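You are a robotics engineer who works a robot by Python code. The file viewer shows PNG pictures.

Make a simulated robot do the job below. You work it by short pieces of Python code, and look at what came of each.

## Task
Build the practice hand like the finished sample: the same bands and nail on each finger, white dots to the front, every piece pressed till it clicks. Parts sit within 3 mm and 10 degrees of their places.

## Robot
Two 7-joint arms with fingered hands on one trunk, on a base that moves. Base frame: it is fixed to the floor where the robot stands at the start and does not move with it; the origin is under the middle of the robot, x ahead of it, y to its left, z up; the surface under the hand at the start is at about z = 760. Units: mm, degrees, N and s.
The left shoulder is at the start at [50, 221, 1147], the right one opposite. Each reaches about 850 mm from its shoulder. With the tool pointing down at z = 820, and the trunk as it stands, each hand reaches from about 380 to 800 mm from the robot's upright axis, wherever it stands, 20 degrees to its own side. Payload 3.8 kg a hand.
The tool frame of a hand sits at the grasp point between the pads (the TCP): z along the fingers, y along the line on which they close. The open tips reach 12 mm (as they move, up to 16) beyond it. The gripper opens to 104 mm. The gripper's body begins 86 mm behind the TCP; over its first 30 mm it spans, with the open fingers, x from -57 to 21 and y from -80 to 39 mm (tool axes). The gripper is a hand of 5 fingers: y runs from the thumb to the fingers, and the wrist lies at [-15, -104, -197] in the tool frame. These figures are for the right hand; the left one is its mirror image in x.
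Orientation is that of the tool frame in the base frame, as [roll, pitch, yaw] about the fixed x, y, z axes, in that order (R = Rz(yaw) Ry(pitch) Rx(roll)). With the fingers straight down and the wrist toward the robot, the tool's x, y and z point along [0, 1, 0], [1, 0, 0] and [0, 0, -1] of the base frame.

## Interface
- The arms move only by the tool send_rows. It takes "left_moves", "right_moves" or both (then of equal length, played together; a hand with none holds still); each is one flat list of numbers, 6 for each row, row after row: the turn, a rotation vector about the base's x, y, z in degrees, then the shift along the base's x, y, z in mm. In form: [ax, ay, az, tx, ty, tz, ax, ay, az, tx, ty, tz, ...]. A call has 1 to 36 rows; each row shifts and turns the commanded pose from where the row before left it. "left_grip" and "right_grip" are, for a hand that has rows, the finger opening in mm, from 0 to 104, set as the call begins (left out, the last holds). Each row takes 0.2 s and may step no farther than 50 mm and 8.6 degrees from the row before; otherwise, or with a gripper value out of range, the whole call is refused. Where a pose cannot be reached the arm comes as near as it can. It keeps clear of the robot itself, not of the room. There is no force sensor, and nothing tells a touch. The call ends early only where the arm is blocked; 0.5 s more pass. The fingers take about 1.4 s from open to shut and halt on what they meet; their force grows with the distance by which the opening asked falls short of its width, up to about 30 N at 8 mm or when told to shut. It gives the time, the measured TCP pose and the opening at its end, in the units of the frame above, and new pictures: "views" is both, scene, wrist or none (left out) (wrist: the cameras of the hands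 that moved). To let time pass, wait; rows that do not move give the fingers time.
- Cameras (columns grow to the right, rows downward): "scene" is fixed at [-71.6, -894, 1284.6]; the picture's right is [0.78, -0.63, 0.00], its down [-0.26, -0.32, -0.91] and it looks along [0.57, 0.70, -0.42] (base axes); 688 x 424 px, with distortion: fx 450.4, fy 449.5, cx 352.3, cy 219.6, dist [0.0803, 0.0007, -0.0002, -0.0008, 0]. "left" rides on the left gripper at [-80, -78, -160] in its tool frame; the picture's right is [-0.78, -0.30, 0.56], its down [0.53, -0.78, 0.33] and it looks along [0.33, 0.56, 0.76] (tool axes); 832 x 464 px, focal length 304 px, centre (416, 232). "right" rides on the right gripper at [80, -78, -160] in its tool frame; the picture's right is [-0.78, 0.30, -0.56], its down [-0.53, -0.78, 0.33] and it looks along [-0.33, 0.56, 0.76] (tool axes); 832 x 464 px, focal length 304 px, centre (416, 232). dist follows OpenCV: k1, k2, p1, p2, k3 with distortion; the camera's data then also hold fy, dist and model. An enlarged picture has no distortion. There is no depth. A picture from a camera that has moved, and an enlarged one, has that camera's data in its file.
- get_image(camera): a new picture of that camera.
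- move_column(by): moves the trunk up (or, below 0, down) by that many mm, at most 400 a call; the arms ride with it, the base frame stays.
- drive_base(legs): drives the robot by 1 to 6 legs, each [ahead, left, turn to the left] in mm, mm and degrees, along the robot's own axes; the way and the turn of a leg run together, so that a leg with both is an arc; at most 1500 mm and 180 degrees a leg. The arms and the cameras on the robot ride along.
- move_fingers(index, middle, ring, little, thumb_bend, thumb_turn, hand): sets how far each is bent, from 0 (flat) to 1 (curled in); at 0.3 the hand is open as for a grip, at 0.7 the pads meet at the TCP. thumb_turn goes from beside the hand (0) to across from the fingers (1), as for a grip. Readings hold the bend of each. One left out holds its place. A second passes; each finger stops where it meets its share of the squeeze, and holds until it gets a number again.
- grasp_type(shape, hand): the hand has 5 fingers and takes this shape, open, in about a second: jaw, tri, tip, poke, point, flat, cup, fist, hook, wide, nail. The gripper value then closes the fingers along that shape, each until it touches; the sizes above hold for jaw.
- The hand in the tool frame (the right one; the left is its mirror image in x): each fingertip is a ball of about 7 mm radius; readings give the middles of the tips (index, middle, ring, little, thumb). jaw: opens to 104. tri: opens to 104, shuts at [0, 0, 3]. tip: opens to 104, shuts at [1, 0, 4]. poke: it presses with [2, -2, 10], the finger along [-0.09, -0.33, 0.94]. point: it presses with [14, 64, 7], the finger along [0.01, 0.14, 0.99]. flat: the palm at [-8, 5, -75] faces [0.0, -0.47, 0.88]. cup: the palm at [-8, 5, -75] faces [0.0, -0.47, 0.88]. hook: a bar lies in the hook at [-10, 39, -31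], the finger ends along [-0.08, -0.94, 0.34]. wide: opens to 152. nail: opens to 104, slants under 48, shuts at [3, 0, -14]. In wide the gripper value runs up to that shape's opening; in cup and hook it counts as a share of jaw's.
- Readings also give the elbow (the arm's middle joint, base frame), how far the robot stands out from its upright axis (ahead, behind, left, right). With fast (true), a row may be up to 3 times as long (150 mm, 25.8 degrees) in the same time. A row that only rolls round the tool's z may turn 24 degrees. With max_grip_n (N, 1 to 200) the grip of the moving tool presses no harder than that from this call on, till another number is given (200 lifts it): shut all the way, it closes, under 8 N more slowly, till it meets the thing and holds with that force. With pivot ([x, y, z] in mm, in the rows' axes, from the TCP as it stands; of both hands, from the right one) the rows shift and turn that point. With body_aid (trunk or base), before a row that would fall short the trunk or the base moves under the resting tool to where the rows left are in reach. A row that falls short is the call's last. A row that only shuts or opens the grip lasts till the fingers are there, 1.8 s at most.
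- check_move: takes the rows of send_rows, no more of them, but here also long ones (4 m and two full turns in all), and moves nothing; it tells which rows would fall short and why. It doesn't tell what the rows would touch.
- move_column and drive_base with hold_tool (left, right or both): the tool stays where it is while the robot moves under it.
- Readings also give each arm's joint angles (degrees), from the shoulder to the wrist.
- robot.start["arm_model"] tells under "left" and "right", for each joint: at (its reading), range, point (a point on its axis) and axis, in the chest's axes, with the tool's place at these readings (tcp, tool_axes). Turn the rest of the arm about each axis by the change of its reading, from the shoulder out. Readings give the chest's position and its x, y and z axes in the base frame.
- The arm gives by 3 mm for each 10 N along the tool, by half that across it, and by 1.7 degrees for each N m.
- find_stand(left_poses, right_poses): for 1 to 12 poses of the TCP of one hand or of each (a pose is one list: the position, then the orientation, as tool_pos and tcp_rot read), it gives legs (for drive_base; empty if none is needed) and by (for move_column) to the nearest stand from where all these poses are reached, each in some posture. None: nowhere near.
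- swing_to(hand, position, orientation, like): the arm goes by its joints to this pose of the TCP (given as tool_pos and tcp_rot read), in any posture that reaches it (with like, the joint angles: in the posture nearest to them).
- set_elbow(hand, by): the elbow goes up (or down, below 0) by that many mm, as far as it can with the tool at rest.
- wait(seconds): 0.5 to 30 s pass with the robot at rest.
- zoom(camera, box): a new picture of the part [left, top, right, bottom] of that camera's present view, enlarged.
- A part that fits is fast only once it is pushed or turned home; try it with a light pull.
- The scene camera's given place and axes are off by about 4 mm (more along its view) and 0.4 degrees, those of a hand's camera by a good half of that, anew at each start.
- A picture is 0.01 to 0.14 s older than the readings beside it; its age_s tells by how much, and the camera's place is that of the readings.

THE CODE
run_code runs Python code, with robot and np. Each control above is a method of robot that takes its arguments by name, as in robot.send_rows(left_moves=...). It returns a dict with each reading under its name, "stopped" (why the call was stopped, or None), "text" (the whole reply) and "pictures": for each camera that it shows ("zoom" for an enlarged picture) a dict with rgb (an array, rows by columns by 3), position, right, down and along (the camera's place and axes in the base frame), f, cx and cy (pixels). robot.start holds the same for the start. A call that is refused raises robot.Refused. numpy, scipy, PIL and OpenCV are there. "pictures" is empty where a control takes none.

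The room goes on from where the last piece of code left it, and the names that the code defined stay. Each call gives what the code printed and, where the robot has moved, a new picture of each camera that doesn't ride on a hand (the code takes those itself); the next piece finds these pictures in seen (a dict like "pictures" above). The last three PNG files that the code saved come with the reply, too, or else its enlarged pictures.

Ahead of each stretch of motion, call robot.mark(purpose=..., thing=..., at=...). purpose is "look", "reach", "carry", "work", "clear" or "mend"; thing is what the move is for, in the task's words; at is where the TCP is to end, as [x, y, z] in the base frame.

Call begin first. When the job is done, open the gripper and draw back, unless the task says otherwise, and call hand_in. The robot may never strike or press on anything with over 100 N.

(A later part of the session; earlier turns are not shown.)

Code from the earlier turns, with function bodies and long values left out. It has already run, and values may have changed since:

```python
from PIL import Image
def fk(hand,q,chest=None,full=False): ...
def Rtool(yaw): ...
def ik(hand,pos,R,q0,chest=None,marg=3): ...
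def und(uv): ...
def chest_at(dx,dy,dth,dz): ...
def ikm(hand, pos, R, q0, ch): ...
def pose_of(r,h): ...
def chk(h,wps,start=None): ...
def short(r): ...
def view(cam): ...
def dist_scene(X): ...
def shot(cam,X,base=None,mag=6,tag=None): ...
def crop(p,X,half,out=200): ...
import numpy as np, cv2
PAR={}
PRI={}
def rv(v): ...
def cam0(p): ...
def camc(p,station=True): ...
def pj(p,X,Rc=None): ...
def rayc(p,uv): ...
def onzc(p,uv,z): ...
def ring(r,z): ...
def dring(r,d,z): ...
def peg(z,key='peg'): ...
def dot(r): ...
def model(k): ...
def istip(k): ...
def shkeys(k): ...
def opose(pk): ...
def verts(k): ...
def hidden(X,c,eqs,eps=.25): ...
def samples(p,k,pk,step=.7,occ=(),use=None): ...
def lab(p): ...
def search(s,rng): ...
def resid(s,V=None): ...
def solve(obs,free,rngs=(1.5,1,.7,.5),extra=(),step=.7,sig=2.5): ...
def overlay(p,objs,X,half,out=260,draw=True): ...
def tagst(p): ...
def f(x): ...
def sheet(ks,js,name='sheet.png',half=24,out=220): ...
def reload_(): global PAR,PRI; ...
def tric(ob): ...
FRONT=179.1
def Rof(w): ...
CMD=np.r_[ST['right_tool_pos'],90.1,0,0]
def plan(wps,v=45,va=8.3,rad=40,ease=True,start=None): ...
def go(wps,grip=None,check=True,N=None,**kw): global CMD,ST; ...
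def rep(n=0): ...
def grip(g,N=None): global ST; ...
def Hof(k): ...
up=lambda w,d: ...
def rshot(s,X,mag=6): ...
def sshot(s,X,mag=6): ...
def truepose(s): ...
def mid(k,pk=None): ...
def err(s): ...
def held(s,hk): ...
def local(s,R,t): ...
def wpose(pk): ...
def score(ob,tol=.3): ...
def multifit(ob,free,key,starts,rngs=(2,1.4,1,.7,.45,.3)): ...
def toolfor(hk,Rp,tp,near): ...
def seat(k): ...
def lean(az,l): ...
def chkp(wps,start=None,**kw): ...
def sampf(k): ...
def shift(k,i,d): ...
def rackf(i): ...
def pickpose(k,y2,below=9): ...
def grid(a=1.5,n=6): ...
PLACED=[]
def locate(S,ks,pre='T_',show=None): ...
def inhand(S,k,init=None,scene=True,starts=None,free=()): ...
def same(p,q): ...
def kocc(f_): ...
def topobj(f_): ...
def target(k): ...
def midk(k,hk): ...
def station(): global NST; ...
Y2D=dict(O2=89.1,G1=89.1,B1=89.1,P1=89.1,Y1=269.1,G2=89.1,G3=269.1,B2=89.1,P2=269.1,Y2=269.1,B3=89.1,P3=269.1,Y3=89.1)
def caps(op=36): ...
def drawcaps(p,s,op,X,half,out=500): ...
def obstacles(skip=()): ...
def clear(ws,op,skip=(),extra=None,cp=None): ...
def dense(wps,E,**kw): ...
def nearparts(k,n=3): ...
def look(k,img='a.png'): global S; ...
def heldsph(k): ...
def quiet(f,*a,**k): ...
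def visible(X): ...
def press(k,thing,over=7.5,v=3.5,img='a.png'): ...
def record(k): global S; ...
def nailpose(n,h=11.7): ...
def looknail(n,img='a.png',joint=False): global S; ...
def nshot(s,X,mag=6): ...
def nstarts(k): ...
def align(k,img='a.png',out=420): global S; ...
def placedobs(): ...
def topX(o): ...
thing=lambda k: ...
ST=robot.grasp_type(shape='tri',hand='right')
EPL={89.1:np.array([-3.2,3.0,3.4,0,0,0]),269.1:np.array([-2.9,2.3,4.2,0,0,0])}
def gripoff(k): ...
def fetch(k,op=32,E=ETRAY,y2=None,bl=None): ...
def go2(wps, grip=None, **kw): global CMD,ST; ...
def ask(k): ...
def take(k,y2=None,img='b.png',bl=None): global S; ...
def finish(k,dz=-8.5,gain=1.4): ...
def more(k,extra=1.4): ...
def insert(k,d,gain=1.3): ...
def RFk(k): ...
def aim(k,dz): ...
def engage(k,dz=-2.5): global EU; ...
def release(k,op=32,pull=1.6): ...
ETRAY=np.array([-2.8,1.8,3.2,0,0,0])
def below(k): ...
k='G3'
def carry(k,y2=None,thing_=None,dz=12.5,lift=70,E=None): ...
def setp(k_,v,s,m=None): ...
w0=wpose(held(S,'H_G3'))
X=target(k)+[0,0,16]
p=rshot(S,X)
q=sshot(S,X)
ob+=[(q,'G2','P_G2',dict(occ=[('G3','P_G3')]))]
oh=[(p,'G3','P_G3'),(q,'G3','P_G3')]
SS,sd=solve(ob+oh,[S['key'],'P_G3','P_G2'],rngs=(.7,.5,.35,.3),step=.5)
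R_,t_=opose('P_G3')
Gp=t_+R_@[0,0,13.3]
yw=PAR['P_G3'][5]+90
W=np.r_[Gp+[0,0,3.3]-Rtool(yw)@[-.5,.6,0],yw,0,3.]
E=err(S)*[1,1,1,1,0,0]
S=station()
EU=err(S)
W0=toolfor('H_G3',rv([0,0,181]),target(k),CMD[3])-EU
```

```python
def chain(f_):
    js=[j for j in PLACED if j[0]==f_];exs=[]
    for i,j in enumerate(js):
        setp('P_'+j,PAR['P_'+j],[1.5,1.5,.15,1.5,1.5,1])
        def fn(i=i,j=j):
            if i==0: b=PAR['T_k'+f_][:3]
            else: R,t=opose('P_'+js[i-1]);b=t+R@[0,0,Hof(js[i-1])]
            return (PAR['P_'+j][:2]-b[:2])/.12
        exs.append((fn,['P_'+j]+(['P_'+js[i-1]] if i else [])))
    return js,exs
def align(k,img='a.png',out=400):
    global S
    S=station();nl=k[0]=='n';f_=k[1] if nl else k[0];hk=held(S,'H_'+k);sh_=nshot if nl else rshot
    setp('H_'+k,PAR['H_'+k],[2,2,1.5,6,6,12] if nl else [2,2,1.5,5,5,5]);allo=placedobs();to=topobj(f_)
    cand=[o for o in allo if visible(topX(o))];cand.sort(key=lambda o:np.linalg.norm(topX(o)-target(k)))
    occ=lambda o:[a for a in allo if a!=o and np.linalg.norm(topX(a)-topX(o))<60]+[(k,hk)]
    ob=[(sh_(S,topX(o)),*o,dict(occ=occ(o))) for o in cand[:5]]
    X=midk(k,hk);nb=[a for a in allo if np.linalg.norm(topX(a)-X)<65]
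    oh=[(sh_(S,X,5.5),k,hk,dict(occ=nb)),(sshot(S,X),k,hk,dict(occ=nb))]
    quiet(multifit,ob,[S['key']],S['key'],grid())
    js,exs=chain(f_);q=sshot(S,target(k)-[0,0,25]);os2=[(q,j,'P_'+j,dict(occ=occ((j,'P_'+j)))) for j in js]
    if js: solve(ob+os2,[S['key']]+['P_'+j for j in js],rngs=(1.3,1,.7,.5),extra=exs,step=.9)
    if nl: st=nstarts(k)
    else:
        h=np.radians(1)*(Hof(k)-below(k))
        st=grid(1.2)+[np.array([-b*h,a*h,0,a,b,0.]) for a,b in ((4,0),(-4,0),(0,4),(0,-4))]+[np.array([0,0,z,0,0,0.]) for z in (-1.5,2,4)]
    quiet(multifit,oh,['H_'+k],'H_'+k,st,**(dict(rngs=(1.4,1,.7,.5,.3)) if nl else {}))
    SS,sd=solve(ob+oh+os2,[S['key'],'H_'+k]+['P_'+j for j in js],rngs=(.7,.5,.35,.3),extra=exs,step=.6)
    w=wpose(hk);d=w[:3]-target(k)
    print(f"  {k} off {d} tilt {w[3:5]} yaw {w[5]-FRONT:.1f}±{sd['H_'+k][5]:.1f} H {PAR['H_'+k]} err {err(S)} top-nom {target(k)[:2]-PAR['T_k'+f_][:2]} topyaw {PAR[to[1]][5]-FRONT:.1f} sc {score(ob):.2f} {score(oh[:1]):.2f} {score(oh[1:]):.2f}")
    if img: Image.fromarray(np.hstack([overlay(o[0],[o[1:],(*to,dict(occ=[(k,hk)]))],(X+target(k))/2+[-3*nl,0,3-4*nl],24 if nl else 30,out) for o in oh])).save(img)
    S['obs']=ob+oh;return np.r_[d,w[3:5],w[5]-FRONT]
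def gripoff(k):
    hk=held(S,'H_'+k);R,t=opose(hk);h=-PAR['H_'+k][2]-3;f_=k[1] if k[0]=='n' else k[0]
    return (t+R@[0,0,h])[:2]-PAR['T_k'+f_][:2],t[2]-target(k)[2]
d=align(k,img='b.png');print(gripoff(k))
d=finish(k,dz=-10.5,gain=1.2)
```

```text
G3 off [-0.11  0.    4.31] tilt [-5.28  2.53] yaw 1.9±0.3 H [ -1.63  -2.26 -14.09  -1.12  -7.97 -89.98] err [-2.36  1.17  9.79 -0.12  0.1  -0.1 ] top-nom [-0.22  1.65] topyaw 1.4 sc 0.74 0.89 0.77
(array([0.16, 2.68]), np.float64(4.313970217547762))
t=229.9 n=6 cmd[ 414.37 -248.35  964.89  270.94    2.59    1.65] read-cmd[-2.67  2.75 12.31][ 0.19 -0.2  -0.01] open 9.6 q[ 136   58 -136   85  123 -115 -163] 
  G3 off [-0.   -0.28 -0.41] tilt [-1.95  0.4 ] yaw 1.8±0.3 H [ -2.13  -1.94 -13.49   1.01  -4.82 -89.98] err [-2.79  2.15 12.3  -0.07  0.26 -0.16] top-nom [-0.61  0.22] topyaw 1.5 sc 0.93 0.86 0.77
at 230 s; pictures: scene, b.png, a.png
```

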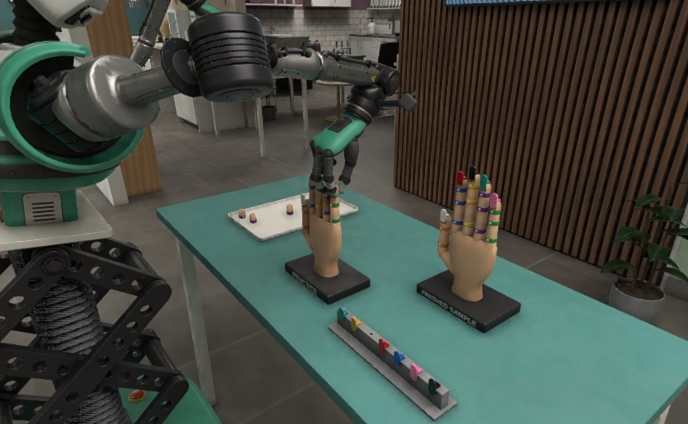

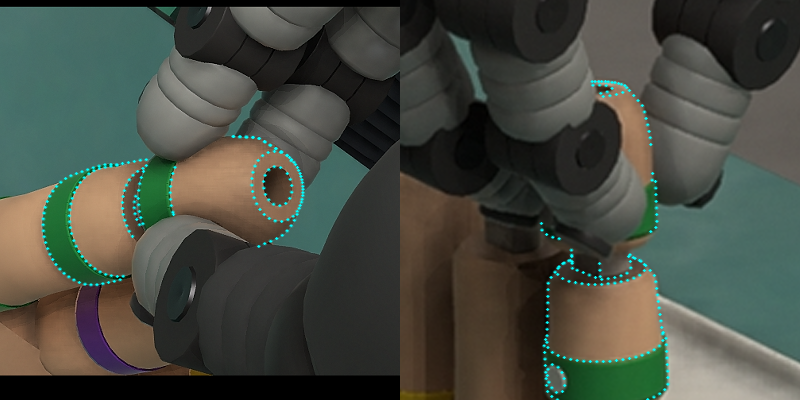

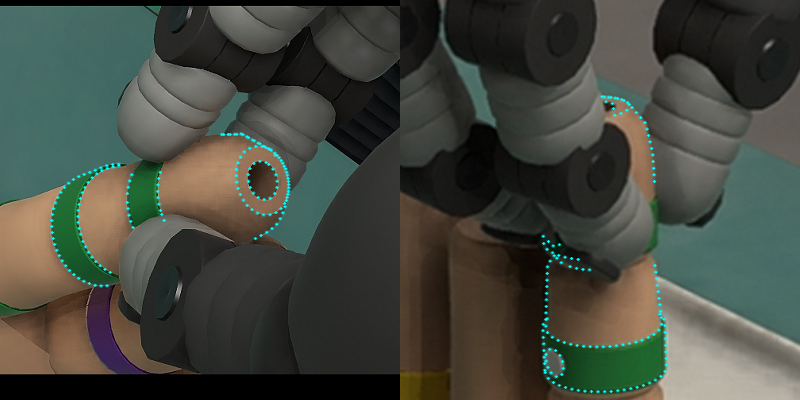

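```python
YFIX={}
def record(k):
    global S
    S=station();allo=placedobs();pk='P_'+k;nl=k[0]=='n';f_=k[1] if nl else k[0];sh_=nshot if nl else rshot
    setp(pk,[*target(k),0,0,PAR[topobj(f_)[1]][5]],[1,1,2,2,2,4]);o=(k,pk);X=midk(k,pk)
    cand=[a for a in allo if visible(topX(a))];cand.sort(key=lambda a:np.linalg.norm(topX(a)-X))
    nb=[a for a in allo if np.linalg.norm(topX(a)-X)<75]
    ob=[(sh_(S,topX(a)),*a,dict(occ=[b for b in nb if b!=a]+[o])) for a in cand[:5]]
    oh=[(sh_(S,X,5.5),*o,dict(occ=nb)),(sshot(S,X),*o,dict(occ=nb))]
    quiet(multifit,ob,[S['key']],S['key'],grid())
    js,exs=chain(f_);q=sshot(S,target(k)-[0,0,25]);os2=[(q,j,'P_'+j,dict(occ=[b for b in nb if b[0]!=j]+[o])) for j in js]
    if js: solve(ob+os2,[S['key']]+['P_'+j for j in js],rngs=(1.3,1,.7,.5),extra=exs,step=.9)
    PAR[pk][:3]=PRI[pk][0][:3]=target(k)
    quiet(multifit,oh,[pk],pk,[np.array([0,0,z,0,0,0.]) for z in (0,2,4)])
    SS,sd=solve(ob+oh+os2,[S['key'],pk]+['P_'+j for j in js],rngs=(.5,.35,.3),extra=exs,step=.6)
    w=PAR[pk];off=w[:3]-target(k);PLACED.append(k) 
    top=w[:3] if nl else target(k)
    print(f"  placed {k}: off {off} tilt {w[3:5]} yaw {w[5]-FRONT:.1f} top-nom {top[:2]-PAR['T_k'+f_][:2]} sc {score(ob):.2f} {score(oh[:1]):.2f} {score(oh[1:]):.2f}")
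    return oh
oh=release('G3',op=28)
Image.fromarray(overlay(oh[1][0],[],mid('G3','P_G3')-[0,0,10],36,400)).save('a.png')
for k,y2 in (('P2',269.1),('P2',89.1),('Y2',269.1),('P3',269.1),('P3',89.1),('B3',89.1),('Y3',89.1),('Y3',105)):
    W=pickpose(k,y2,below(k));W[3]=W[3] if W[3]>0 else W[3]+360;Wt=np.r_[seat(k)+[0,0,Hof(k)-below(k)+3.3],y2,0,0]
    print(k,y2,W[3].round(),clear([W],29,skip=[k])[:2],short(chkp([up(CMD,25)+[30,0,0,-10,0,0],up(W,70),W,up(W,60),up(Wt,35),up(Wt,-10)])))
```

```text
t=230.8 n=3 cmd[ 414.74 -246.94  974.71  270.94    2.59    1.65] read-cmd[-2.44 -0.16  4.19][ 0.18 -0.   -0.1 ] open 9.4 q[ 137   58 -137   85  124 -115 -163] 
t=232.5 n=1 cmd[ 414.74 -246.94  974.71  270.94    2.59    1.65] read-cmd[-2.54 -0.26  4.39][ 0.18  0.1  -0.19] open 28.1 q[ 137   58 -137   85  124 -115 -163] 
  tips [8.3, 19.6, 4.2] [-9.6, 20.4, 4.2] [-0.7, -20.6, 2.3]
  placed G3: off [ 0.22 -0.32 -0.16] tilt [-0.74 -0.46] yaw 1.1 top-nom [-0.7   0.02] sc 0.85 0.87 0.78
P2 269.1 54.0 (19.9, 'Y2') ok
P2 89.1 234.0 (17.2, 'Y2') ok
Y2 269.1 109.0 (28.4, 'Y3') ok
P3 269.1 71.0 (24.7, 'B3') ok
P3 89.1 251.0 (16.1, 'B3') ok
B3 89.1 182.0 (-2.9, 'P3') ok
Y3 89.1 25.0 (38.4, 'Y2peg')  row 9, 10, 11 (row 9: the arm is stretched; short by 4.0 mm and 2.0 degrees
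Y3 105 41.0 (43.6, 'Y2peg') ok
at 233 s; pictures: scene, a.png
```

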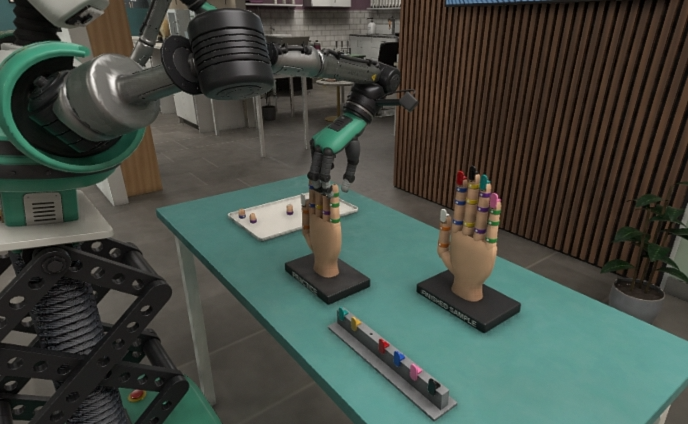

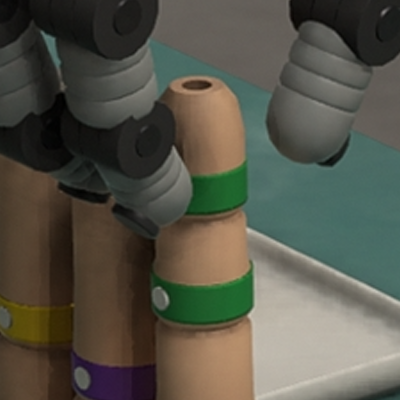

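```python
Y2D['P2']=89.1;Y2D['P3']=89.1
def fetch(k,op=32,E=None,y2=None,bl=None):
    E=ETRAY if E is None else E
    y2=y2 or Y2D[k];W=pickpose(k,y2,bl or below(k));robot.mark(purpose='reach',thing=thing(k),at=list(map(float,W[:3])))
    hov=(bl or below(k))+5;ok=False
    for lift,dx in ((32,0),(32,60),(32,-60),(45,0),(45,60),(45,-60),(60,0),(60,60),(80,0)):
        a=up(CMD,lift);b=up(W,hov+55)-E;m=[]
        if dx: m=a+(b-a)*.12;m[0]=a[0]+dx;m[2]=a[2]+3;m=[m]
        wps=[a]+m+[b,up(W,hov+10)-E,up(W,hov)-E];D=dense(wps,E,rad=30)
        c=clear(D[np.linalg.norm(D[:,:2]-D[0,:2],axis=1)>4][:-8],op,skip=[k])
        if c[0]>8:
            r=short(chkp(wps+[W-E,up(W,60)-E]))
            if r=='ok':ok=True;break
            print('  ',lift,dx,r)
    c2=clear([up(W,hov),up(W,hov/2),W],op,skip=[k]);print('  clear',lift,dx,c,c2)
    if not ok or c2[0]<2: raise Exception('tight')
    go2(wps,op,rad=30)
def ask(k):
    r=PAR['sh_'+k][0] if istip(k) else PAR['sh_'+k][1]+.15
    t=6.2 if istip(k) and Y2D[k]<180 else r
    return round(max((t+7)+np.sqrt((r+7)**2-81)-14-(7.5 if istip(k) else 6.2),3),1)
k='P2';fetch(k,op=30);ob=look(k,img=None);take(k);carry(k);d=align(k)
```

```text
60 60  row 1, 2 (row 1: joint 3, 6 at its end (1 is at the shoulder); short by 29.0 mm and 0.0 degrees
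   80 0  row 1 (row 1: joint 3, 6 at its end (1 is at the shoulder); short by 49.0 mm and 0.0 degrees
  clear 80 0 (8.9, 'B2peg', 7, [9.0, 22.0, 4.0]) (16.9, 'Y2', 2, [0.0, -37.0, -20.0])
Traceback (most recent call last):
  File "code105", line 23, in <module>
    k='P2';fetch(k,op=30);ob=look(k,img=None);take(k);carry(k);d=align(k)
           ~~~~~^^^^^^^^^
  File "code105", line 17, in fetch
    if not ok or c2[0]<2: raise Exception('tight')
                          ^^^^^^^^^^^^^^^^^^^^^^^^
Exception: tight
at 233 s; pictures: scene
```

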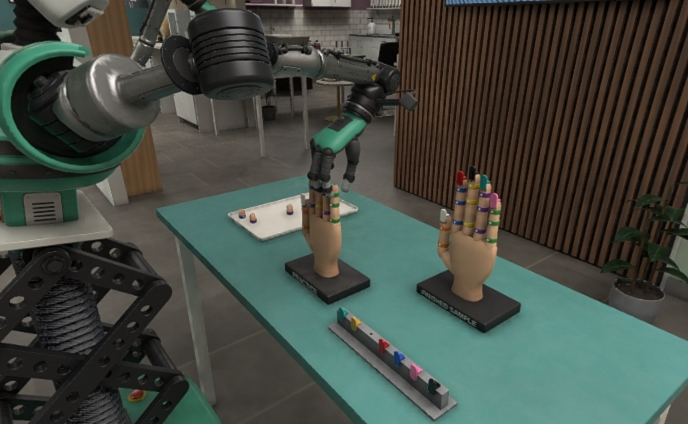

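```python
def fetch(k,op=32,E=None,y2=None,bl=None):
    E=ETRAY if E is None else E
    y2=y2 or Y2D[k];W=pickpose(k,y2,bl or below(k));robot.mark(purpose='reach',thing=thing(k),at=list(map(float,W[:3])))
    hov=(bl or below(k))+5;ok=False;E0=err(S)*[1,1,1,0,0,0]
    for lift,dx,fr in [(l,dx,fr) for l in (30,36,45,55,70) for dx,fr in ((0,0),(65,.1),(-65,.1),(85,.2))]:
        a=up(CMD,lift);b=up(W,hov+55)-E;m=[]
        if CMD[3]>200:a[3]-=10;a[4:]=0
        if dx: m=a+(b-a)*fr;m[0]=a[0]+dx;m[2]=a[2]+3;m[3]=min(m[3],a[3]-15) if CMD[3]>200 else m[3];m=[m]
        wps=[a]+m+[b,up(W,hov+10)-E,up(W,hov)-E];D=dense(wps,E0,rad=14 if dx else 25)
        c=clear(D[np.linalg.norm(D[:,:2]-D[0,:2],axis=1)>3][:-8],op,skip=[k])
        if c[0]>6:
            r=short(chkp(wps+[W-E,up(W,60)-E]))
            if r=='ok':ok=True;break
    c2=clear([up(W,hov),up(W,hov/2),W],op,skip=[k]);print('  clear',lift,dx,c,c2)
    if not ok or c2[0]<2: raise Exception('tight')
    go2(wps,op,rad=14 if dx else 25)
k='P2';fetch(k,op=30);ob=look(k,img=None);take(k);carry(k);d=align(k)
```

```text
clear 30 65 (7.6, 'G3', 0, [9.0, 22.0, 4.0]) (16.9, 'Y2', 2, [0.0, -37.0, -20.0])
t=236.6 n=18 cmd[534.8  135.62 796.47 234.47   0.     0.  ] read-cmd[-1.9   2.18  5.33][-0.2  -0.11  0.33] open 31.0 q[  88    0 -107   29  133  -91 -120] 
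  scores [0.81 0.81 0.81 0.81 0.19] med px [0.39 0.35 0.29 0.18]
  station [ 0.32 -0.16 -0.11  0.08  0.02 -0.01] err [-2.66  0.93  5.79  0.33 -0.18 -0.11]
t=237.7 n=4 cmd[534.66 136.5  779.88 234.14   0.09   0.05] read-cmd[-2.36  0.5   3.32][-0.17  0.    0.26] open 31.0 q[  86   -2 -106   25  132  -91 -122] 
t=239.2 n=1 cmd[534.66 136.5  779.88 234.14   0.09   0.05] read-cmd[-2.26  0.6   3.72][-0.23 -0.08  0.26] open 15.8 q[  86   -2 -106   25  132  -91 -122] 
  tips [8.0, 12.1, 3.1] [-8.4, 14.1, 2.7] [0.9, -13.6, 1.9]
  H [ -1.67  -1.81 -19.61   0.81  -0.15  90.09] sc 0.82
  clear 22 60 (18.0, 'Y1peg', 54, [5.0, 2.0, 17.0]) (6.8, 'Y1', 0, [9.0, 22.0, 4.0]) (0.7, 'Y1', 1, [9.0, 12.0, 4.0])
t=244.6 n=25 cmd[ 410.85 -218.67  990.44   89.96   -0.15   -0.81] read-cmd[-1.65  1.47  4.46][-0.25  0.41  0.14] open 14.5 q[ 134  107 -112  133   73  -73   29] 
  P2 off [-0.92 -0.38 14.39] tilt [0.52 2.21] yaw 2.3±1.3 H [ -1.23  -1.11 -19.61   2.68  -0.98  91.27] err [-2.85  1.27  4.95  0.17 -0.3   0.33] top-nom [-0.14  0.01] topyaw 2.0 sc 0.79 0.77 0.85
at 245 s; pictures: scene, b.png, a.png
```

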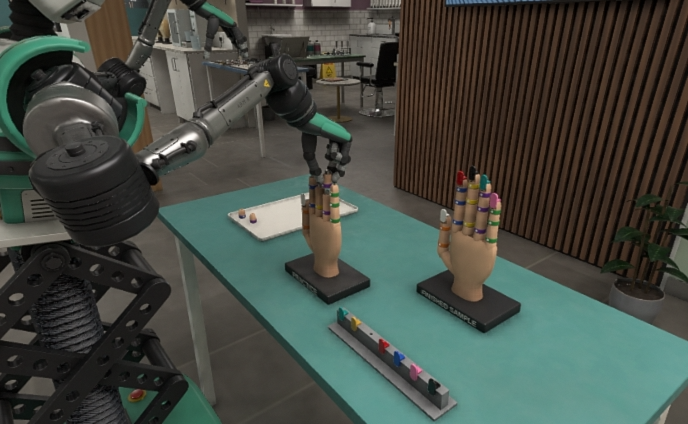

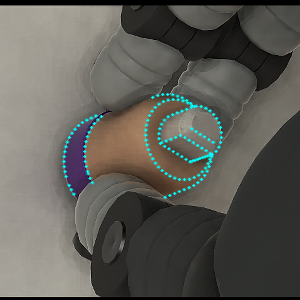

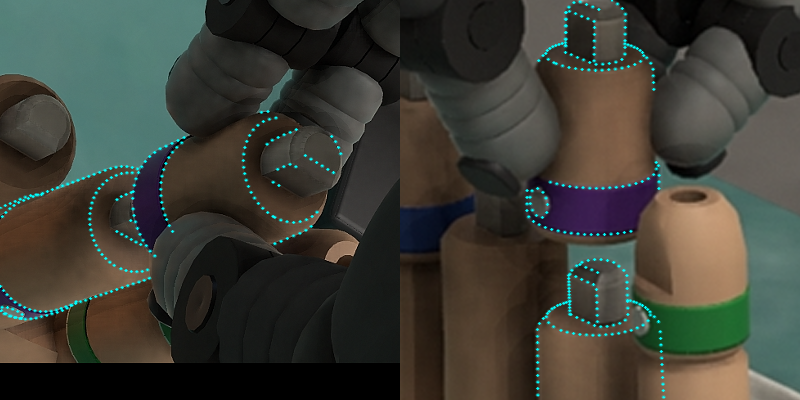

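```python
d=insert(k,d,gain=1.2)
```

```text
t=246.2 n=7 cmd[ 411.05 -218.07  973.47   88.64   -0.74   -2.99] read-cmd[-1.55  1.47 10.53][-0.24 -0.38  0.39] open 15.1 q[ 132  109 -113  136   68  -69   31] 
  P2 off [-0.11  0.06  4.67] tilt [-2.05  0.16] yaw -1.8±1.5 H [ -1.79  -0.97 -18.46   3.5    1.08  88.34] err [-2.5   1.62 10.95  0.36 -0.32 -0.36] top-nom [ 0.35 -0.23] topyaw 2.1 sc 0.82 0.74 0.78
  gripoff (array([0.29, 0.39]), np.float64(4.673757222743006))
t=247.5 n=6 cmd[ 410.7  -218.54  965.47   88.64   -0.74   -2.99] read-cmd[-2.1   2.04 12.63][-0.35 -0.68  0.39] open 14.5 q[ 131  110 -114  136   67  -68   31] 
  P2 off [-0.16  0.14 -0.26] tilt [-0.65 -0.46] yaw -2.4±1.3 H [ -1.68  -1.6  -17.92   3.21  -0.35  87.65] err [-3.2   2.34 13.4   0.4  -0.35 -0.67] top-nom [0.05 0.05] topyaw 2.2 sc 0.83 0.78 0.80
at 248 s; pictures: scene, a.png
```

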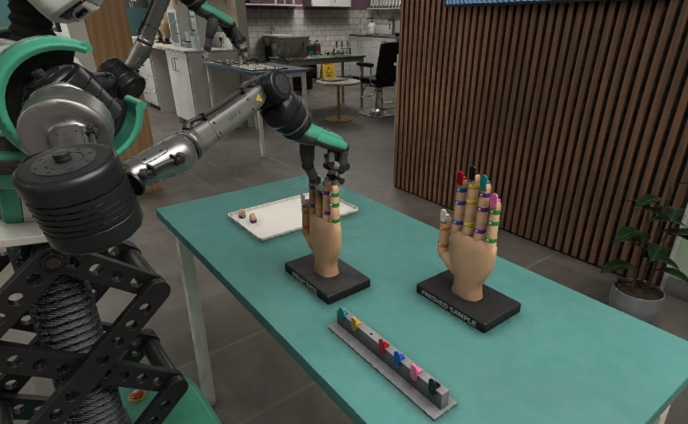

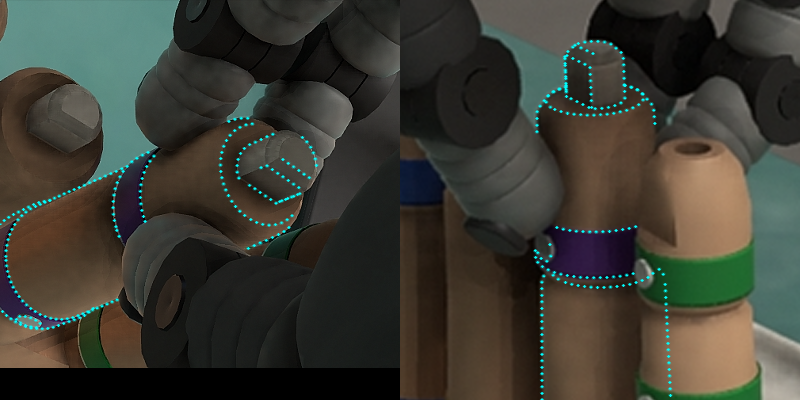

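```python
EU[2]=3.8
oh=release('P2',op=30)
EPL[269.1]=np.array([-2.4,1.0,4.2,0,0,0])
k='Y2';fetch(k,op=31);ob=look(k,img=None);take(k);carry(k);d=align(k)
```

```text
t=248.8 n=4 cmd[ 410.46 -217.79  977.37   88.64   -0.74   -2.99] read-cmd[-1.06  0.79  3.63][-0.13  0.11  0.28] open 14.0 q[ 133  109 -114  136   68  -70   31] 
t=250.3 n=1 cmd[ 410.46 -217.79  977.37   88.64   -0.74   -2.99] read-cmd[-2.76  1.49  6.53][-0.13  0.11  0.28] open 28.8 q[ 133  109 -114  136   68  -70   31] 
  tips [7.9, 22.2, 4.1] [-8.3, 21.9, 4.2] [0.3, -22.8, 2.8]
  placed P2: off [-0.05  0.06 -0.2 ] tilt [-0.26 -0.3 ] yaw -1.9 top-nom [-0.32  0.22] sc 0.80 0.76 0.77
  clear 30 85 (7.7, 'P2peg', 1, [0.0, -22.0, 3.0]) (27.7, 'Y3', 2, [-9.0, 36.0, -17.0])
t=253.9 n=16 cmd[595.37  98.81 798.44 108.52   0.     0.  ] read-cmd[-1.67  0.09  4.46][-0.06  0.19  0.18] open 30.1 q[ 101   28 -118   88   57  -39   64] 
  scores [0.83 0.83 0.83 0.83 0.45] med px [0.34]
  station [-0.44 -0.17 -0.59  0.01 -0.03  0.05] err [-2.55 -0.03  5.04  0.14 -0.1   0.22]
t=255.2 n=4 cmd[595.12 100.64 782.59 108.38   0.05  -0.11] read-cmd[-1.92 -0.74  5.31][-0.21  0.27  0.22] open 30.1 q[  99   27 -118   86   55  -39   65] 
t=256.7 n=1 cmd[595.12 100.64 782.59 108.38   0.05  -0.11] read-cmd[-1.92 -0.54  5.31][-0.21  0.27  0.22] open 15.8 q[  99   27 -118   86   55  -39   65] 
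  tips [8.5, 13.1, 3.3] [-9.0, 13.5, 2.8] [0.2, -14.2, 2.2]
  H [  0.36  -1.06 -22.84   1.28  -0.77 -90.55] sc 0.78
  clear 22 60 (11.7, 'B2peg', 60, [-7.0, 1.0, 20.0]) (8.4, 'P2', 0, [9.0, 22.0, 4.0]) (1.5, 'P2', 1, [9.0, 12.0, 4.0])
t=262.5 n=27 cmd[ 414.47 -194.44  999.59  269.74    0.78    1.28] read-cmd[-1.07  0.54  4.71][-0.17 -0.08  0.17] open 12.6 q[ 135   54 -133   88  129 -114 -153] 
  Y2 off [ 1.19 -0.89 12.1 ] tilt [ 1.6  -1.47] yaw -4.8±1.6 H [  0.09  -0.37 -24.58   2.75   0.98 -95.58] err [-1.92 -0.09  5.6   0.18 -0.15 -0.  ] top-nom [-0.31 -0.02] topyaw 0.2 sc 0.84 0.87 0.82
at 262 s; pictures: scene, b.png, a.png
```

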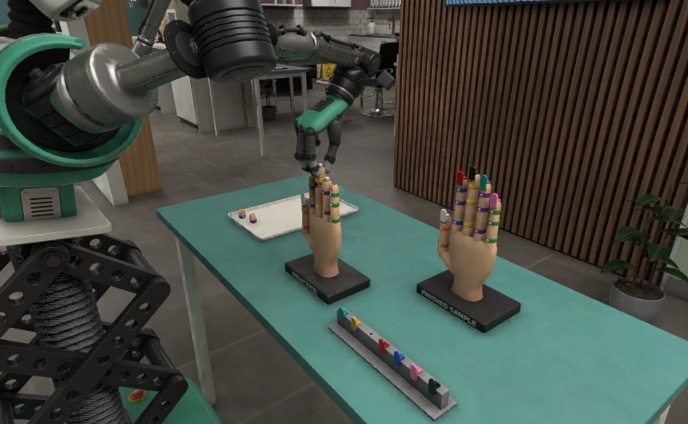

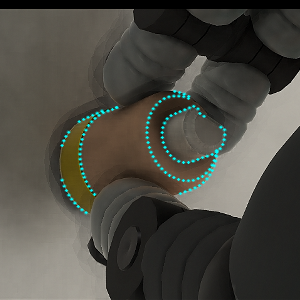

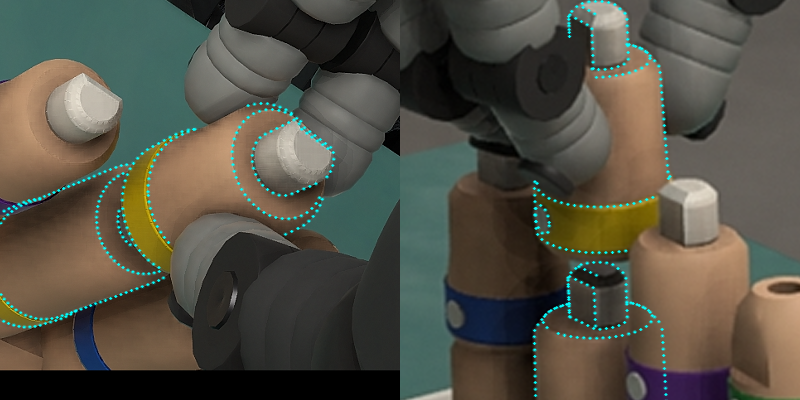

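```python
d=insert(k,d,gain=1.2)
```

```text
t=263.3 n=2 cmd[ 413.86 -192.74  997.26  274.61   -1.06    2.66] read-cmd[-1.36  0.44  5.74][ 0.04  0.07 -0.03] open 12.6 q[ 134   52 -133   89  127 -116 -156] 
  Y2 off [-0.21  0.11  9.74] tilt [0.05 0.05] yaw -0.5±1.5 H [  0.07  -0.37 -24.66   2.8    0.95 -96.11] err [-2.05 -0.04  5.63  0.07 -0.06  0.1 ] top-nom [-0.28 -0.02] topyaw 0.3 sc 0.81 0.90 0.81
t=264.6 n=6 cmd[ 414.04 -192.81  985.03  275.31   -1.15    2.6 ] read-cmd[-2.24 -0.09 11.07][ 0.03 -0.29  0.17] open 12.6 q[ 133   52 -132   89  126 -115 -156] 
  Y2 off [-0.1  -0.01  3.92] tilt [-1.01 -0.3 ] yaw 1.7±1.5 H [  0.45  -0.07 -23.35   2.69  -0.21 -94.87] err [-2.69  0.16 10.78  0.29  0.1  -0.2 ] top-nom [-0.32 -0.08] topyaw 0.4 sc 0.85 0.91 0.76
  gripoff (array([-0.52,  0.26]), np.float64(3.9209696963750957))
t=265.9 n=6 cmd[ 414.67 -193.12  977.03  275.31   -1.15    2.6 ] read-cmd[-2.67  1.72 13.87][ 0.03 -0.29  0.17] open 13.6 q[ 132   52 -132   89  125 -114 -157] 
  Y2 off [-0.26  0.02 -0.53] tilt [-0.43 -0.23] yaw 1.9±1.5 H [  0.44  -0.71 -22.56   2.63   0.37 -94.6 ] err [-2.71  0.83 13.51  0.32  0.1  -0.24] top-nom [-0.12  0.2 ] topyaw 0.6 sc 0.84 0.89 0.74
at 266 s; pictures: scene, a.png
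```

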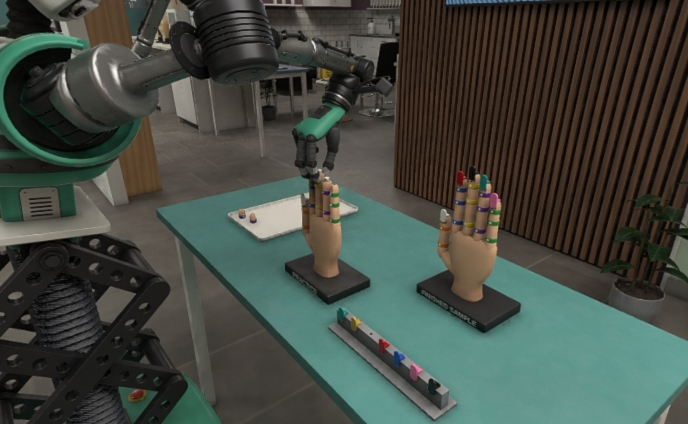

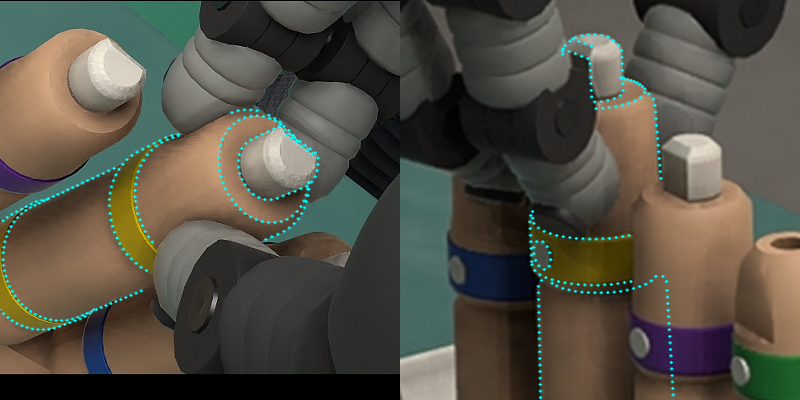

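```python
oh=release('Y2',op=30)
ETRAY=np.array([-2.6,0.6,4.6,0,0,0]);EPL[89.1]=np.array([-2.9,1.3,4.3,0,0,0])
k='P3';fetch(k,op=28);ob=look(k,img=None);take(k);carry(k);d=align(k)
```

```text
t=266.8 n=3 cmd[ 414.2  -192.52  987.21  275.31   -1.15    2.6 ] read-cmd[-2.7   0.72  5.09][ 0.11 -0.08  0.17] open 12.7 q[ 133   52 -132   90  126 -115 -156] 
t=268.3 n=1 cmd[ 414.2  -192.52  987.21  275.31   -1.15    2.6 ] read-cmd[-2.8   0.62  5.19][0.2  0.03 0.26] open 31.9 q[ 133   52 -132   89  126 -115 -156] 
  tips [8.1, 22.3, 4.0] [-8.7, 22.5, 2.9] [-0.3, -22.3, 3.2]
  placed Y2: off [-0.11  0.05 -0.4 ] tilt [ 0.01 -0.42] yaw 1.3 top-nom [-0.64  0.08] sc 0.83 0.87 0.79
  clear 30 0 (6.5, 'Y2', 0, [9.0, 21.0, 4.0]) (16.0, 'B3', 2, [-9.0, 29.0, -6.0])
t=272.0 n=16 cmd[426.53 150.52 793.56 250.7    0.     0.  ] read-cmd[-2.93 -0.92  4.14][-0.06  0.13  0.2 ] open 30.4 q[  98   12 -117   71  136  -78 -116] 
  scores [0.77 0.77 0.77 0.77 0.14] med px [0.34]
  station [-1.18 -0.04 -0.41 -0.06  0.07  0.01] err [-2.59 -2.18  4.71  0.2  -0.01  0.06]
t=273.1 n=4 cmd[426.52 153.3  775.94 250.5    0.    -0.03] read-cmd[-2.42 -0.2   5.06][ 0.09 -0.   -0.  ] open 30.4 q[  94   12 -114   70  132  -78 -115] 
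t=274.4 n=1 cmd[426.52 153.3  775.94 250.5    0.    -0.03] read-cmd[-2.22 -0.4   5.26][ 0.09 -0.   -0.1 ] open 11.5 q[  94   12 -114   70  132  -78 -115] 
  tips [9.0, 11.6, 4.2] [-8.2, 11.0, 2.5] [-0.2, -10.8, 1.5]
  H [ -0.15  -1.48 -16.88  -2.75   0.13  90.59] sc 0.89
  clear 22 60 (16.5, 'Y2peg', 60, [6.0, 1.0, 14.0]) (9.1, 'Y2', 0, [9.0, 22.0, 4.0]) (1.9, 'Y2', 1, [9.0, 12.0, 4.0])
t=280.2 n=27 cmd[ 412.25 -219.36 1013.57   87.57    0.25    2.75] read-cmd[-3.45  0.06  4.63][-0.23  0.15  0.34] open 10.8 q[ 142  103 -114  130   77  -80   31] 
  P3 off [-1.72  0.23 13.62] tilt [-1.02 -0.12] yaw -1.0±1.5 H [  0.13  -0.92 -16.33  -3.07   0.89  90.26] err [-4.05  1.28  4.82  0.29 -0.26  0.16] top-nom [-0.32  0.19] topyaw -1.9 sc 0.79 0.80 0.80
at 280 s; pictures: scene, b.png, a.png
```

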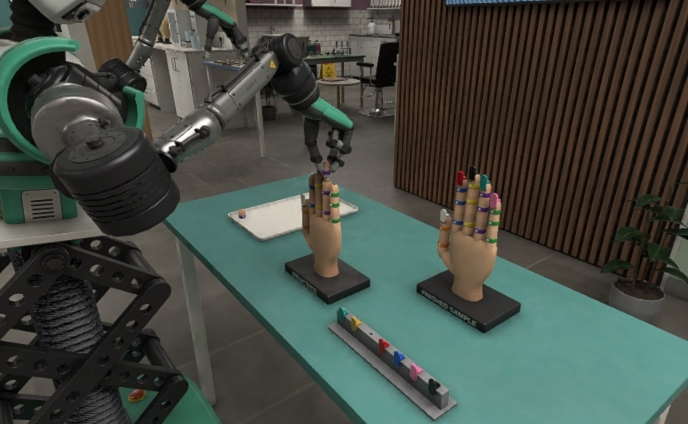

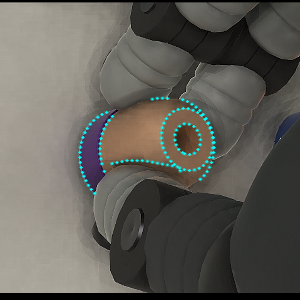

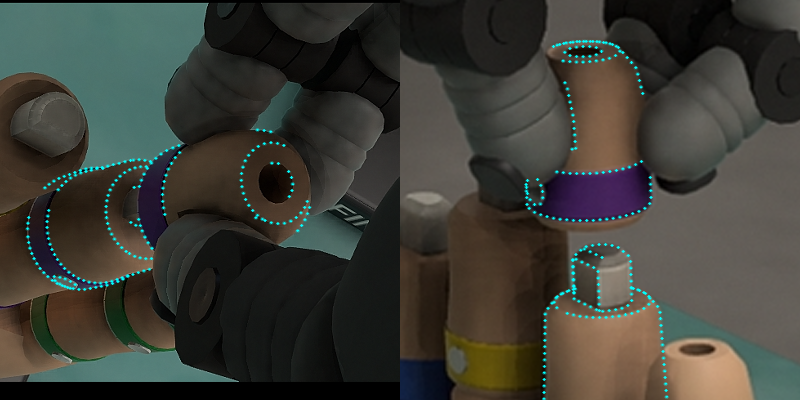

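```python
d=insert(k,d,gain=1.2)
```

```text
t=281.0 n=3 cmd[ 414.   -219.88 1009.74   87.6     1.25    2.87] read-cmd[-3.1   0.98  4.06][-0.03  0.08 -0.07] open 10.8 q[ 141  103 -115  130   78  -79   31] 
  P3 off [ 0.28 -0.35  9.1 ] tilt [0.28 0.06] yaw -1.2±1.4 H [  0.22  -0.89 -16.29  -3.02   0.72  90.37] err [-3.75  0.83  4.06 -0.04 -0.12  0.19] top-nom [-0.32  0.23] topyaw -1.9 sc 0.79 0.80 0.81
t=282.4 n=6 cmd[ 413.71 -219.45  998.15   87.83    0.96    2.81] read-cmd[-1.11 -0.85  9.55][-0.07 -0.34  0.19] open 10.9 q[ 140  103 -115  130   76  -78   31] 
  P3 off [-0.06  0.11  4.08] tilt [ 0.6  -0.81] yaw 0.4±1.3 H [ -0.18  -0.41 -15.2   -3.27   0.08  91.53] err [-2.59  1.14  9.5   0.19 -0.16 -0.35] top-nom [0.6  0.02] topyaw -1.8 sc 0.78 0.78 0.84
  gripoff (array([0.37, 0.  ]), np.float64(4.077237192226903))
t=283.7 n=6 cmd[ 413.26 -219.45  990.15   87.83    0.96    2.81] read-cmd[-2.26 -0.45 12.75][-0.18 -0.74  0.38] open 11.5 q[ 139  104 -115  130   76  -77   31] 
  P3 off [ 0.21 -0.06 -0.27] tilt [ 0.21 -1.4 ] yaw 0.9±3.0 H [ -0.38  -0.68 -14.82  -3.53   0.37  91.9 ] err [-3.03  1.05 12.74  0.3  -0.25 -0.7 ] top-nom [-0.17 -0.14] topyaw -1.8 sc 0.79 0.80 0.81
at 284 s; pictures: scene, a.png
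```

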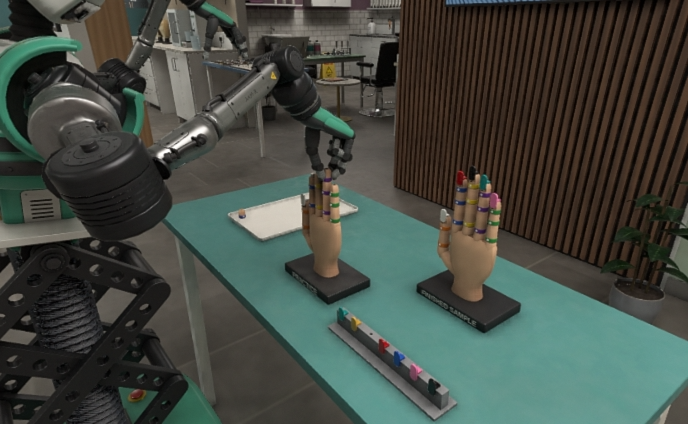

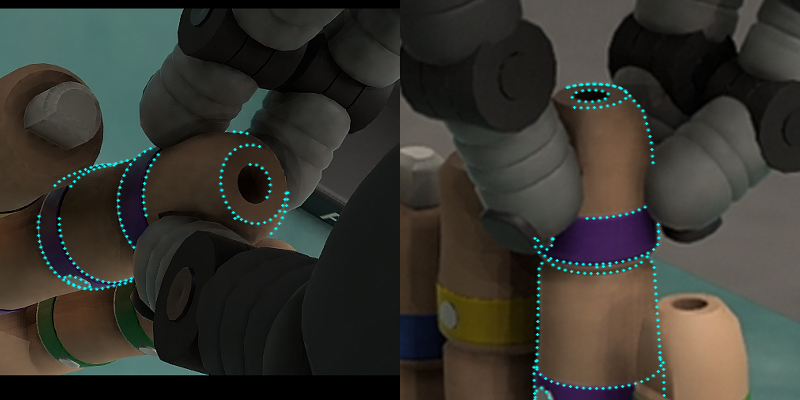

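```python
CH=(np.array(ST['chest position']),np.array(ST['chest axes']).T)
HP=np.array([[PAR['T_k'+f_][0],PAR['T_k'+f_][1],z] for f_,t in zip('OBYPG',(940,1024,1040,1030,1004)) for z in np.arange(t-8,800,-10)])
def armclear(q):
    pts=fk('right',q,full=True)[2];out=[]
    for a,b,r in ((pts[1],pts[3],55),(pts[3],pts[3]+1e-3,75),(pts[3],pts[5],48)):
        t=np.clip((HP-a)@(b-a)/((b-a)@(b-a)),0,1);out.append(round(np.linalg.norm(HP-a-t[:,None]*(b-a),axis=1).min()-r-10))
    return out,pts[3].round(),pts[5].round()
for n,q in dict(P3=[94,12,-114,70,132,-78,-115],Y2=[99,27,-118,86,55,-39,65],P2=[86,-2,-106,25,132,-91,-122],G3=[85,6,-99,59,45,-65,83],G2=[98,32,-118,114,43,-81,122],B2=[84,-2,-99,54,48,-89,114]).items(): print(n,armclear(q))
for k_,y2 in (('B3',89.1),('Y3',96)):
    W=pickpose(k_,y2,12.5);qq=np.array(ST['right_joint angles']);res=[]
    for w in np.vstack([np.linspace(up(CMD,40),up(W,70),14),W]):
        qq,e=ik('right',w[:3],Rof(w),qq);res.append(min(armclear(qq)[0]))
    print(k_,res,qq.round(),round(e,1),armclear(qq))
```

```text
P3 ([71, 51, 74], array([ 340., -103., 1111.]), array([524., 135., 976.]))
Y2 ([71, 51, 43], array([ 323., -178., 1135.]), array([502.,  55., 984.]))
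P2 ([105, 85, 108], array([ 333.,  -30., 1075.]), array([625.,  89., 980.]))
G3 ([72, 52, 79], array([ 335.,  -70., 1073.]), array([540., 171., 982.]))
G2 ([74, 54, 63], array([ 312., -201., 1130.]), array([367.,  89., 983.]))
B2 ([104, 84, 111], array([ 331.,  -29., 1069.]), array([523., 224., 980.]))
B3 [166, 150, 134, 120, 108, 100, 96, 93, 91, 89, 88, 85, 81, 65, 37] [  94.   28. -112.   99.  102.  -33.  -32.] 0.0 ([57, 37, 47], array([ 319., -183., 1112.]), array([432.,  95., 977.]))
Y3 [166, 142, 125, 114, 109, 106, 106, 106, 107, 104, 89, 87, 96, 151, 165] [ 81. -19. -88.  11.  41. -77.  98.] 10.0 ([185, 165, 192], array([ 306.,   53., 1067.]), array([594., 189., 981.]))
at 284 s; pictures: none, as the robot has not moved
```

```python
oh=release('P3',op=28)
ETRAY=np.array([-2.6,0,4.8,0,0,0]);EPL[89.1]=np.array([-3.4,1.0,4.3,0,0,0])
k='B3';fetch(k,op=28);print(armclear(ST['right_joint angles']));ob=look(k,img=None);take(k);carry(k);d=align(k)
```

```text
t=284.6 n=3 cmd[ 413.77 -219.3  1001.14   87.83    0.96    2.81] read-cmd[-1.27  0.3   4.56][-0.05  0.06  0.19] open 11.0 q[ 139  104 -115  130   76  -78   31] 
t=286.1 n=1 cmd[ 413.77 -219.3  1001.14   87.83    0.96    2.81] read-cmd[-3.07  1.9   4.86][-0.05 -0.04  0.19] open 28.7 q[ 139  103 -115  130   76  -78   31] 
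  tips [7.9, 21.0, 4.0] [-9.2, 21.2, 2.8] [-1.1, -20.4, 3.1]
  placed P3: off [-0.07  0.18 -0.24] tilt [0.71 0.14] yaw -0.7 top-nom [-0.09 -0.46] sc 0.79 0.77 0.81
  clear 36 0 (6.1, 'P3', 0, [-9.0, 21.0, 4.0]) (165.3, 'O2', 2, [-15.0, -104.0, -197.0])
t=290.0 n=18 cmd[417.09 198.8  792.33 181.61   0.     0.  ] read-cmd[-3.99  1.1   4.67][-0.    0.1  -0.11] open 29.1 q[  97   28 -114  101  104  -32  -31] 
([67, 47, 57], array([ 321., -182., 1128.]), array([432.,  97., 992.]))
  scores [0.8  0.8  0.8  0.18 0.17] med px [0.34]
  station [-0.24 -0.78 -0.42  0.02  0.08  0.03] err [-3.78  0.17  3.84 -0.15 -0.03  0.03]
t=291.3 n=4 cmd[418.27 198.62 775.79 181.76   0.02  -0.01] read-cmd[-3.57 -0.42  5.11][-0.01 -0.09  0.34] open 29.1 q[  96   27 -115   99  105  -31  -34] 
t=292.4 n=1 cmd[418.27 198.62 775.79 181.76   0.02  -0.01] read-cmd[-3.37 -0.42  4.81][-0.01 -0.09  0.34] open 13.3 q[  96   27 -115   99  105  -31  -34] 
  tips [9.0, 11.9, 3.4] [-8.7, 13.0, 3.2] [0.6, -10.3, 1.6]
  H [ -1.66  -1.86 -16.77  -0.36   0.31  91.05] sc 0.82
  clear 22 0 (17.2, 'B2peg', 36, [-8.0, 2.0, 14.0]) (9.3, 'Y2', 0, [-9.0, 22.0, 4.0]) (2.8, 'Y2', 1, [-9.0, 12.0, 4.0])
t=296.3 n=18 cmd[ 413.12 -167.6  1008.38   88.27    0.32    0.35] read-cmd[-3.72  0.    4.52][-0.2   0.24  0.13] open 12.4 q[ 134   98 -110  137   74  -76   42] 
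  B3 off [-1.11  0.01 13.66] tilt [ 0.19 -0.49] yaw -0.3±1.4 H [ -1.13  -1.41 -16.25  -1.06  -0.12  90.44] err [-3.91  0.43  4.88  0.11 -0.22  0.22] top-nom [0.35 0.13] topyaw 0.6 sc 0.85 0.80 0.80
at 296 s; pictures: scene, b.png, a.png
```

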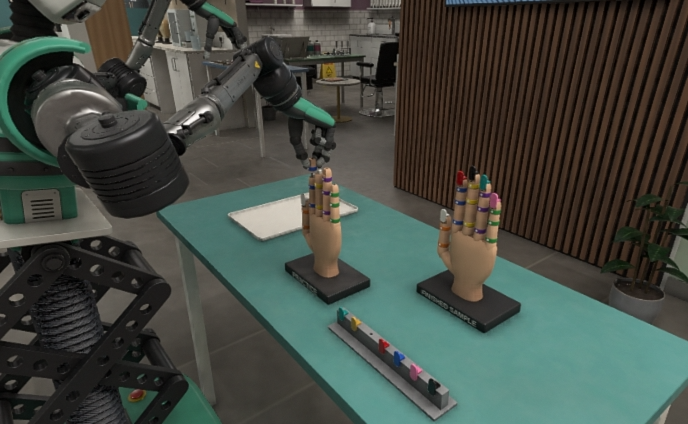

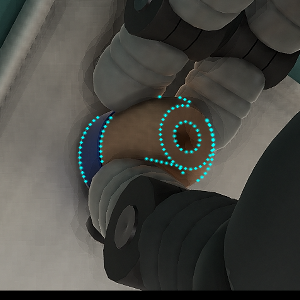

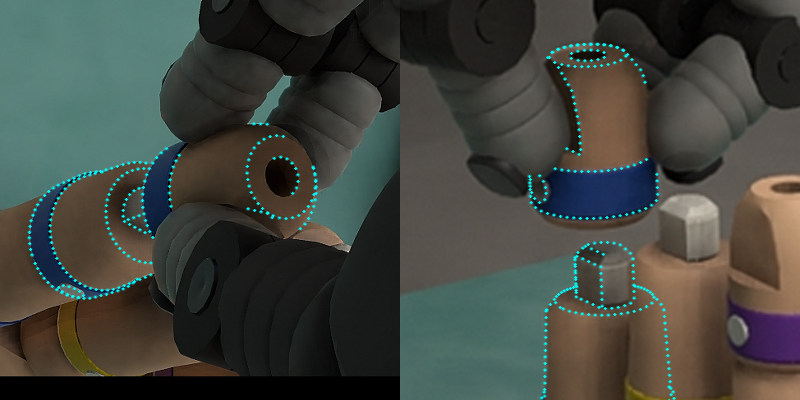

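```python
d=engage(k)
if d[2]>6.3 or np.hypot(*d[:2])>.9 or np.hypot(*d[3:5])>7: align(k);raise Exception('not entered')
d=finish(k,dz=-10.5,gain=1.2)
for y2 in (89.1,92,95,98,101):
    W=pickpose('Y3',y2,12.5)-ETRAY;print(y2,short(chkp([up(CMD,50),up(W,70),W,up(W,60)])))
```

```text
t=297.9 n=7 cmd[ 414.36 -167.57  992.23   88.84    0.12    0.85] read-cmd[-3.36  0.67  9.07][-0.2  -0.15  0.06] open 12.6 q[ 132   98 -110  137   72  -75   42] 
  B3 off [-0.18  0.09  3.52] tilt [-3.21 -0.45] yaw -1.2±1.4 H [ -1.7   -1.1  -14.61  -1.22   3.12  88.94] err [-3.68  1.08  9.21  0.06 -0.19 -0.14] top-nom [0.55 0.14] topyaw 0.6 sc 0.88 0.80 0.83
  gripoff (array([0.28, 0.88]), np.float64(3.518342219098372))
t=299.5 n=6 cmd[ 414.02 -168.63  984.23   88.84    0.12    0.85] read-cmd[-2.32 -0.37 11.87][-0.11 -0.35  0.16] open 13.0 q[ 131   99 -111  136   72  -74   42] 
  B3 off [-0.19  0.06 -0.2 ] tilt [-0.3   0.12] yaw -1.8±1.5 H [ -0.94  -0.87 -13.75  -0.39   0.25  88.44] err [-2.86  0.7  12.56  0.07 -0.16 -0.34] top-nom [ 0.88 -0.49] topyaw 0.6 sc 0.88 0.80 0.80
89.1  row 4, 5, 6 (row 4: the arm is stretched; short by 9.0 mm and 1.0 degrees; the last pose is in reach with the
92  row 4, 5, 6 (row 4: the arm is stretched; short by 5.0 mm and 1.0 degrees; the last pose is in reach with the
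95  row 4, 5 (row 4: the arm is stretched; short by 59.0 mm and 0.0 degrees; the last pose is in reach with the t
98  row 4 (row 4: the arm is stretched; short by 33.0 mm and 0.0 degrees
101  row 4 (row 4: the arm is stretched; short by 12.0 mm and 0.0 degrees
at 300 s; pictures: scene, a.png
```

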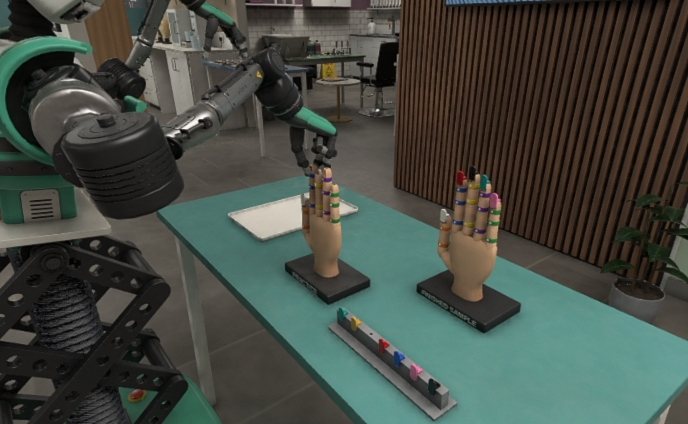

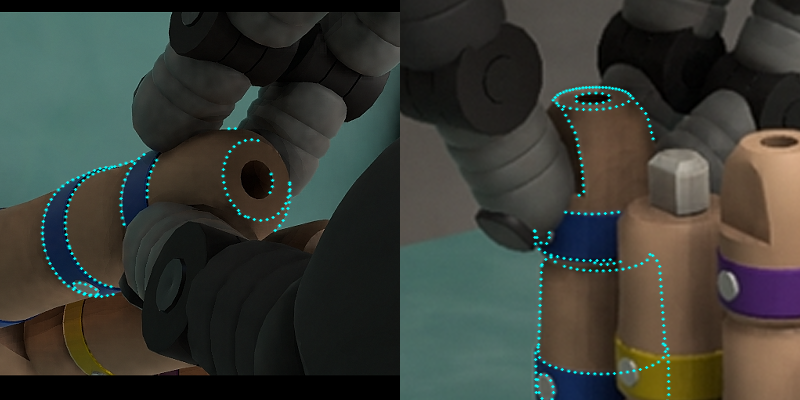

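```python
oh=release('B3',op=28)
NL=dict(B='red',Y='black',P='teal',G='pink')
for dz in (-40,-60):
    sh=np.array([.28*dz,0,-dz,0,0,0]);W=pickpose('Y3',89.1,12.5)-ETRAY;Wt=np.r_[seat('Y3')+[0,0,17.5],89,0,0]
    print(dz,'Y3',short(chkp([up(CMD,50)]+[w+sh for w in [up(W,70),W,up(W,60),up(Wt,40),up(Wt,-14)]])),'| hover from here',short(chkp([up(CMD,50),up(W,20-dz)])))
    for f_,n in NL.items():
        W=nailpose(n);Wt=np.r_[seat(f_+'3')+[-8.4,0,Hof(f_+'3')+15.5],82,0,0]
        print('   ',n,short(chkp([up(CMD,60)]+[w+sh for w in [up(W,70),up(W,-4),up(W,60),up(Wt,45),up(Wt,-8)]])))
```

```text
t=300.4 n=3 cmd[ 414.75 -168.44  994.21   88.84    0.12    0.85] read-cmd[-2.45 -0.16  4.49][0.01 0.25 0.16] open 12.9 q[ 131   98 -110  136   73  -74   42] 
t=301.9 n=1 cmd[ 414.75 -168.44  994.21   88.84    0.12    0.85] read-cmd[-2.15 -0.36  4.79][-0.1   0.15  0.06] open 27.8 q[ 131   98 -110  136   72  -74   42] 
  tips [7.7, 20.3, 3.7] [-9.4, 21.3, 4.2] [0.8, -22.0, 3.0]
  placed B3: off [-0.17  0.1  -0.08] tilt [0.28 0.28] yaw -1.7 top-nom [ 0.7  -0.47] sc 0.88 0.74 0.82
-40 Y3  row 5 (row 5: the arm is stretched; short by 24.0 mm and 0.0 degrees | hover from here  row 4 (row 4: the arm is stretched; short by 11.0 mm and 2.0 degrees; the last pose is in reach with the trun
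    red ok
    black ok
    teal ok
    pink ok
-60 Y3 ok | hover from here  row 4 (row 4: the arm is stretched; short by 8.0 mm and 1.0 degrees; the last pose is in reach with the trunk
    red ok
    black ok
    teal ok
    pink ok
at 302 s; pictures: scene, 1373_zoom.png, 1374_zoom.png, 1375_zoom.png
```

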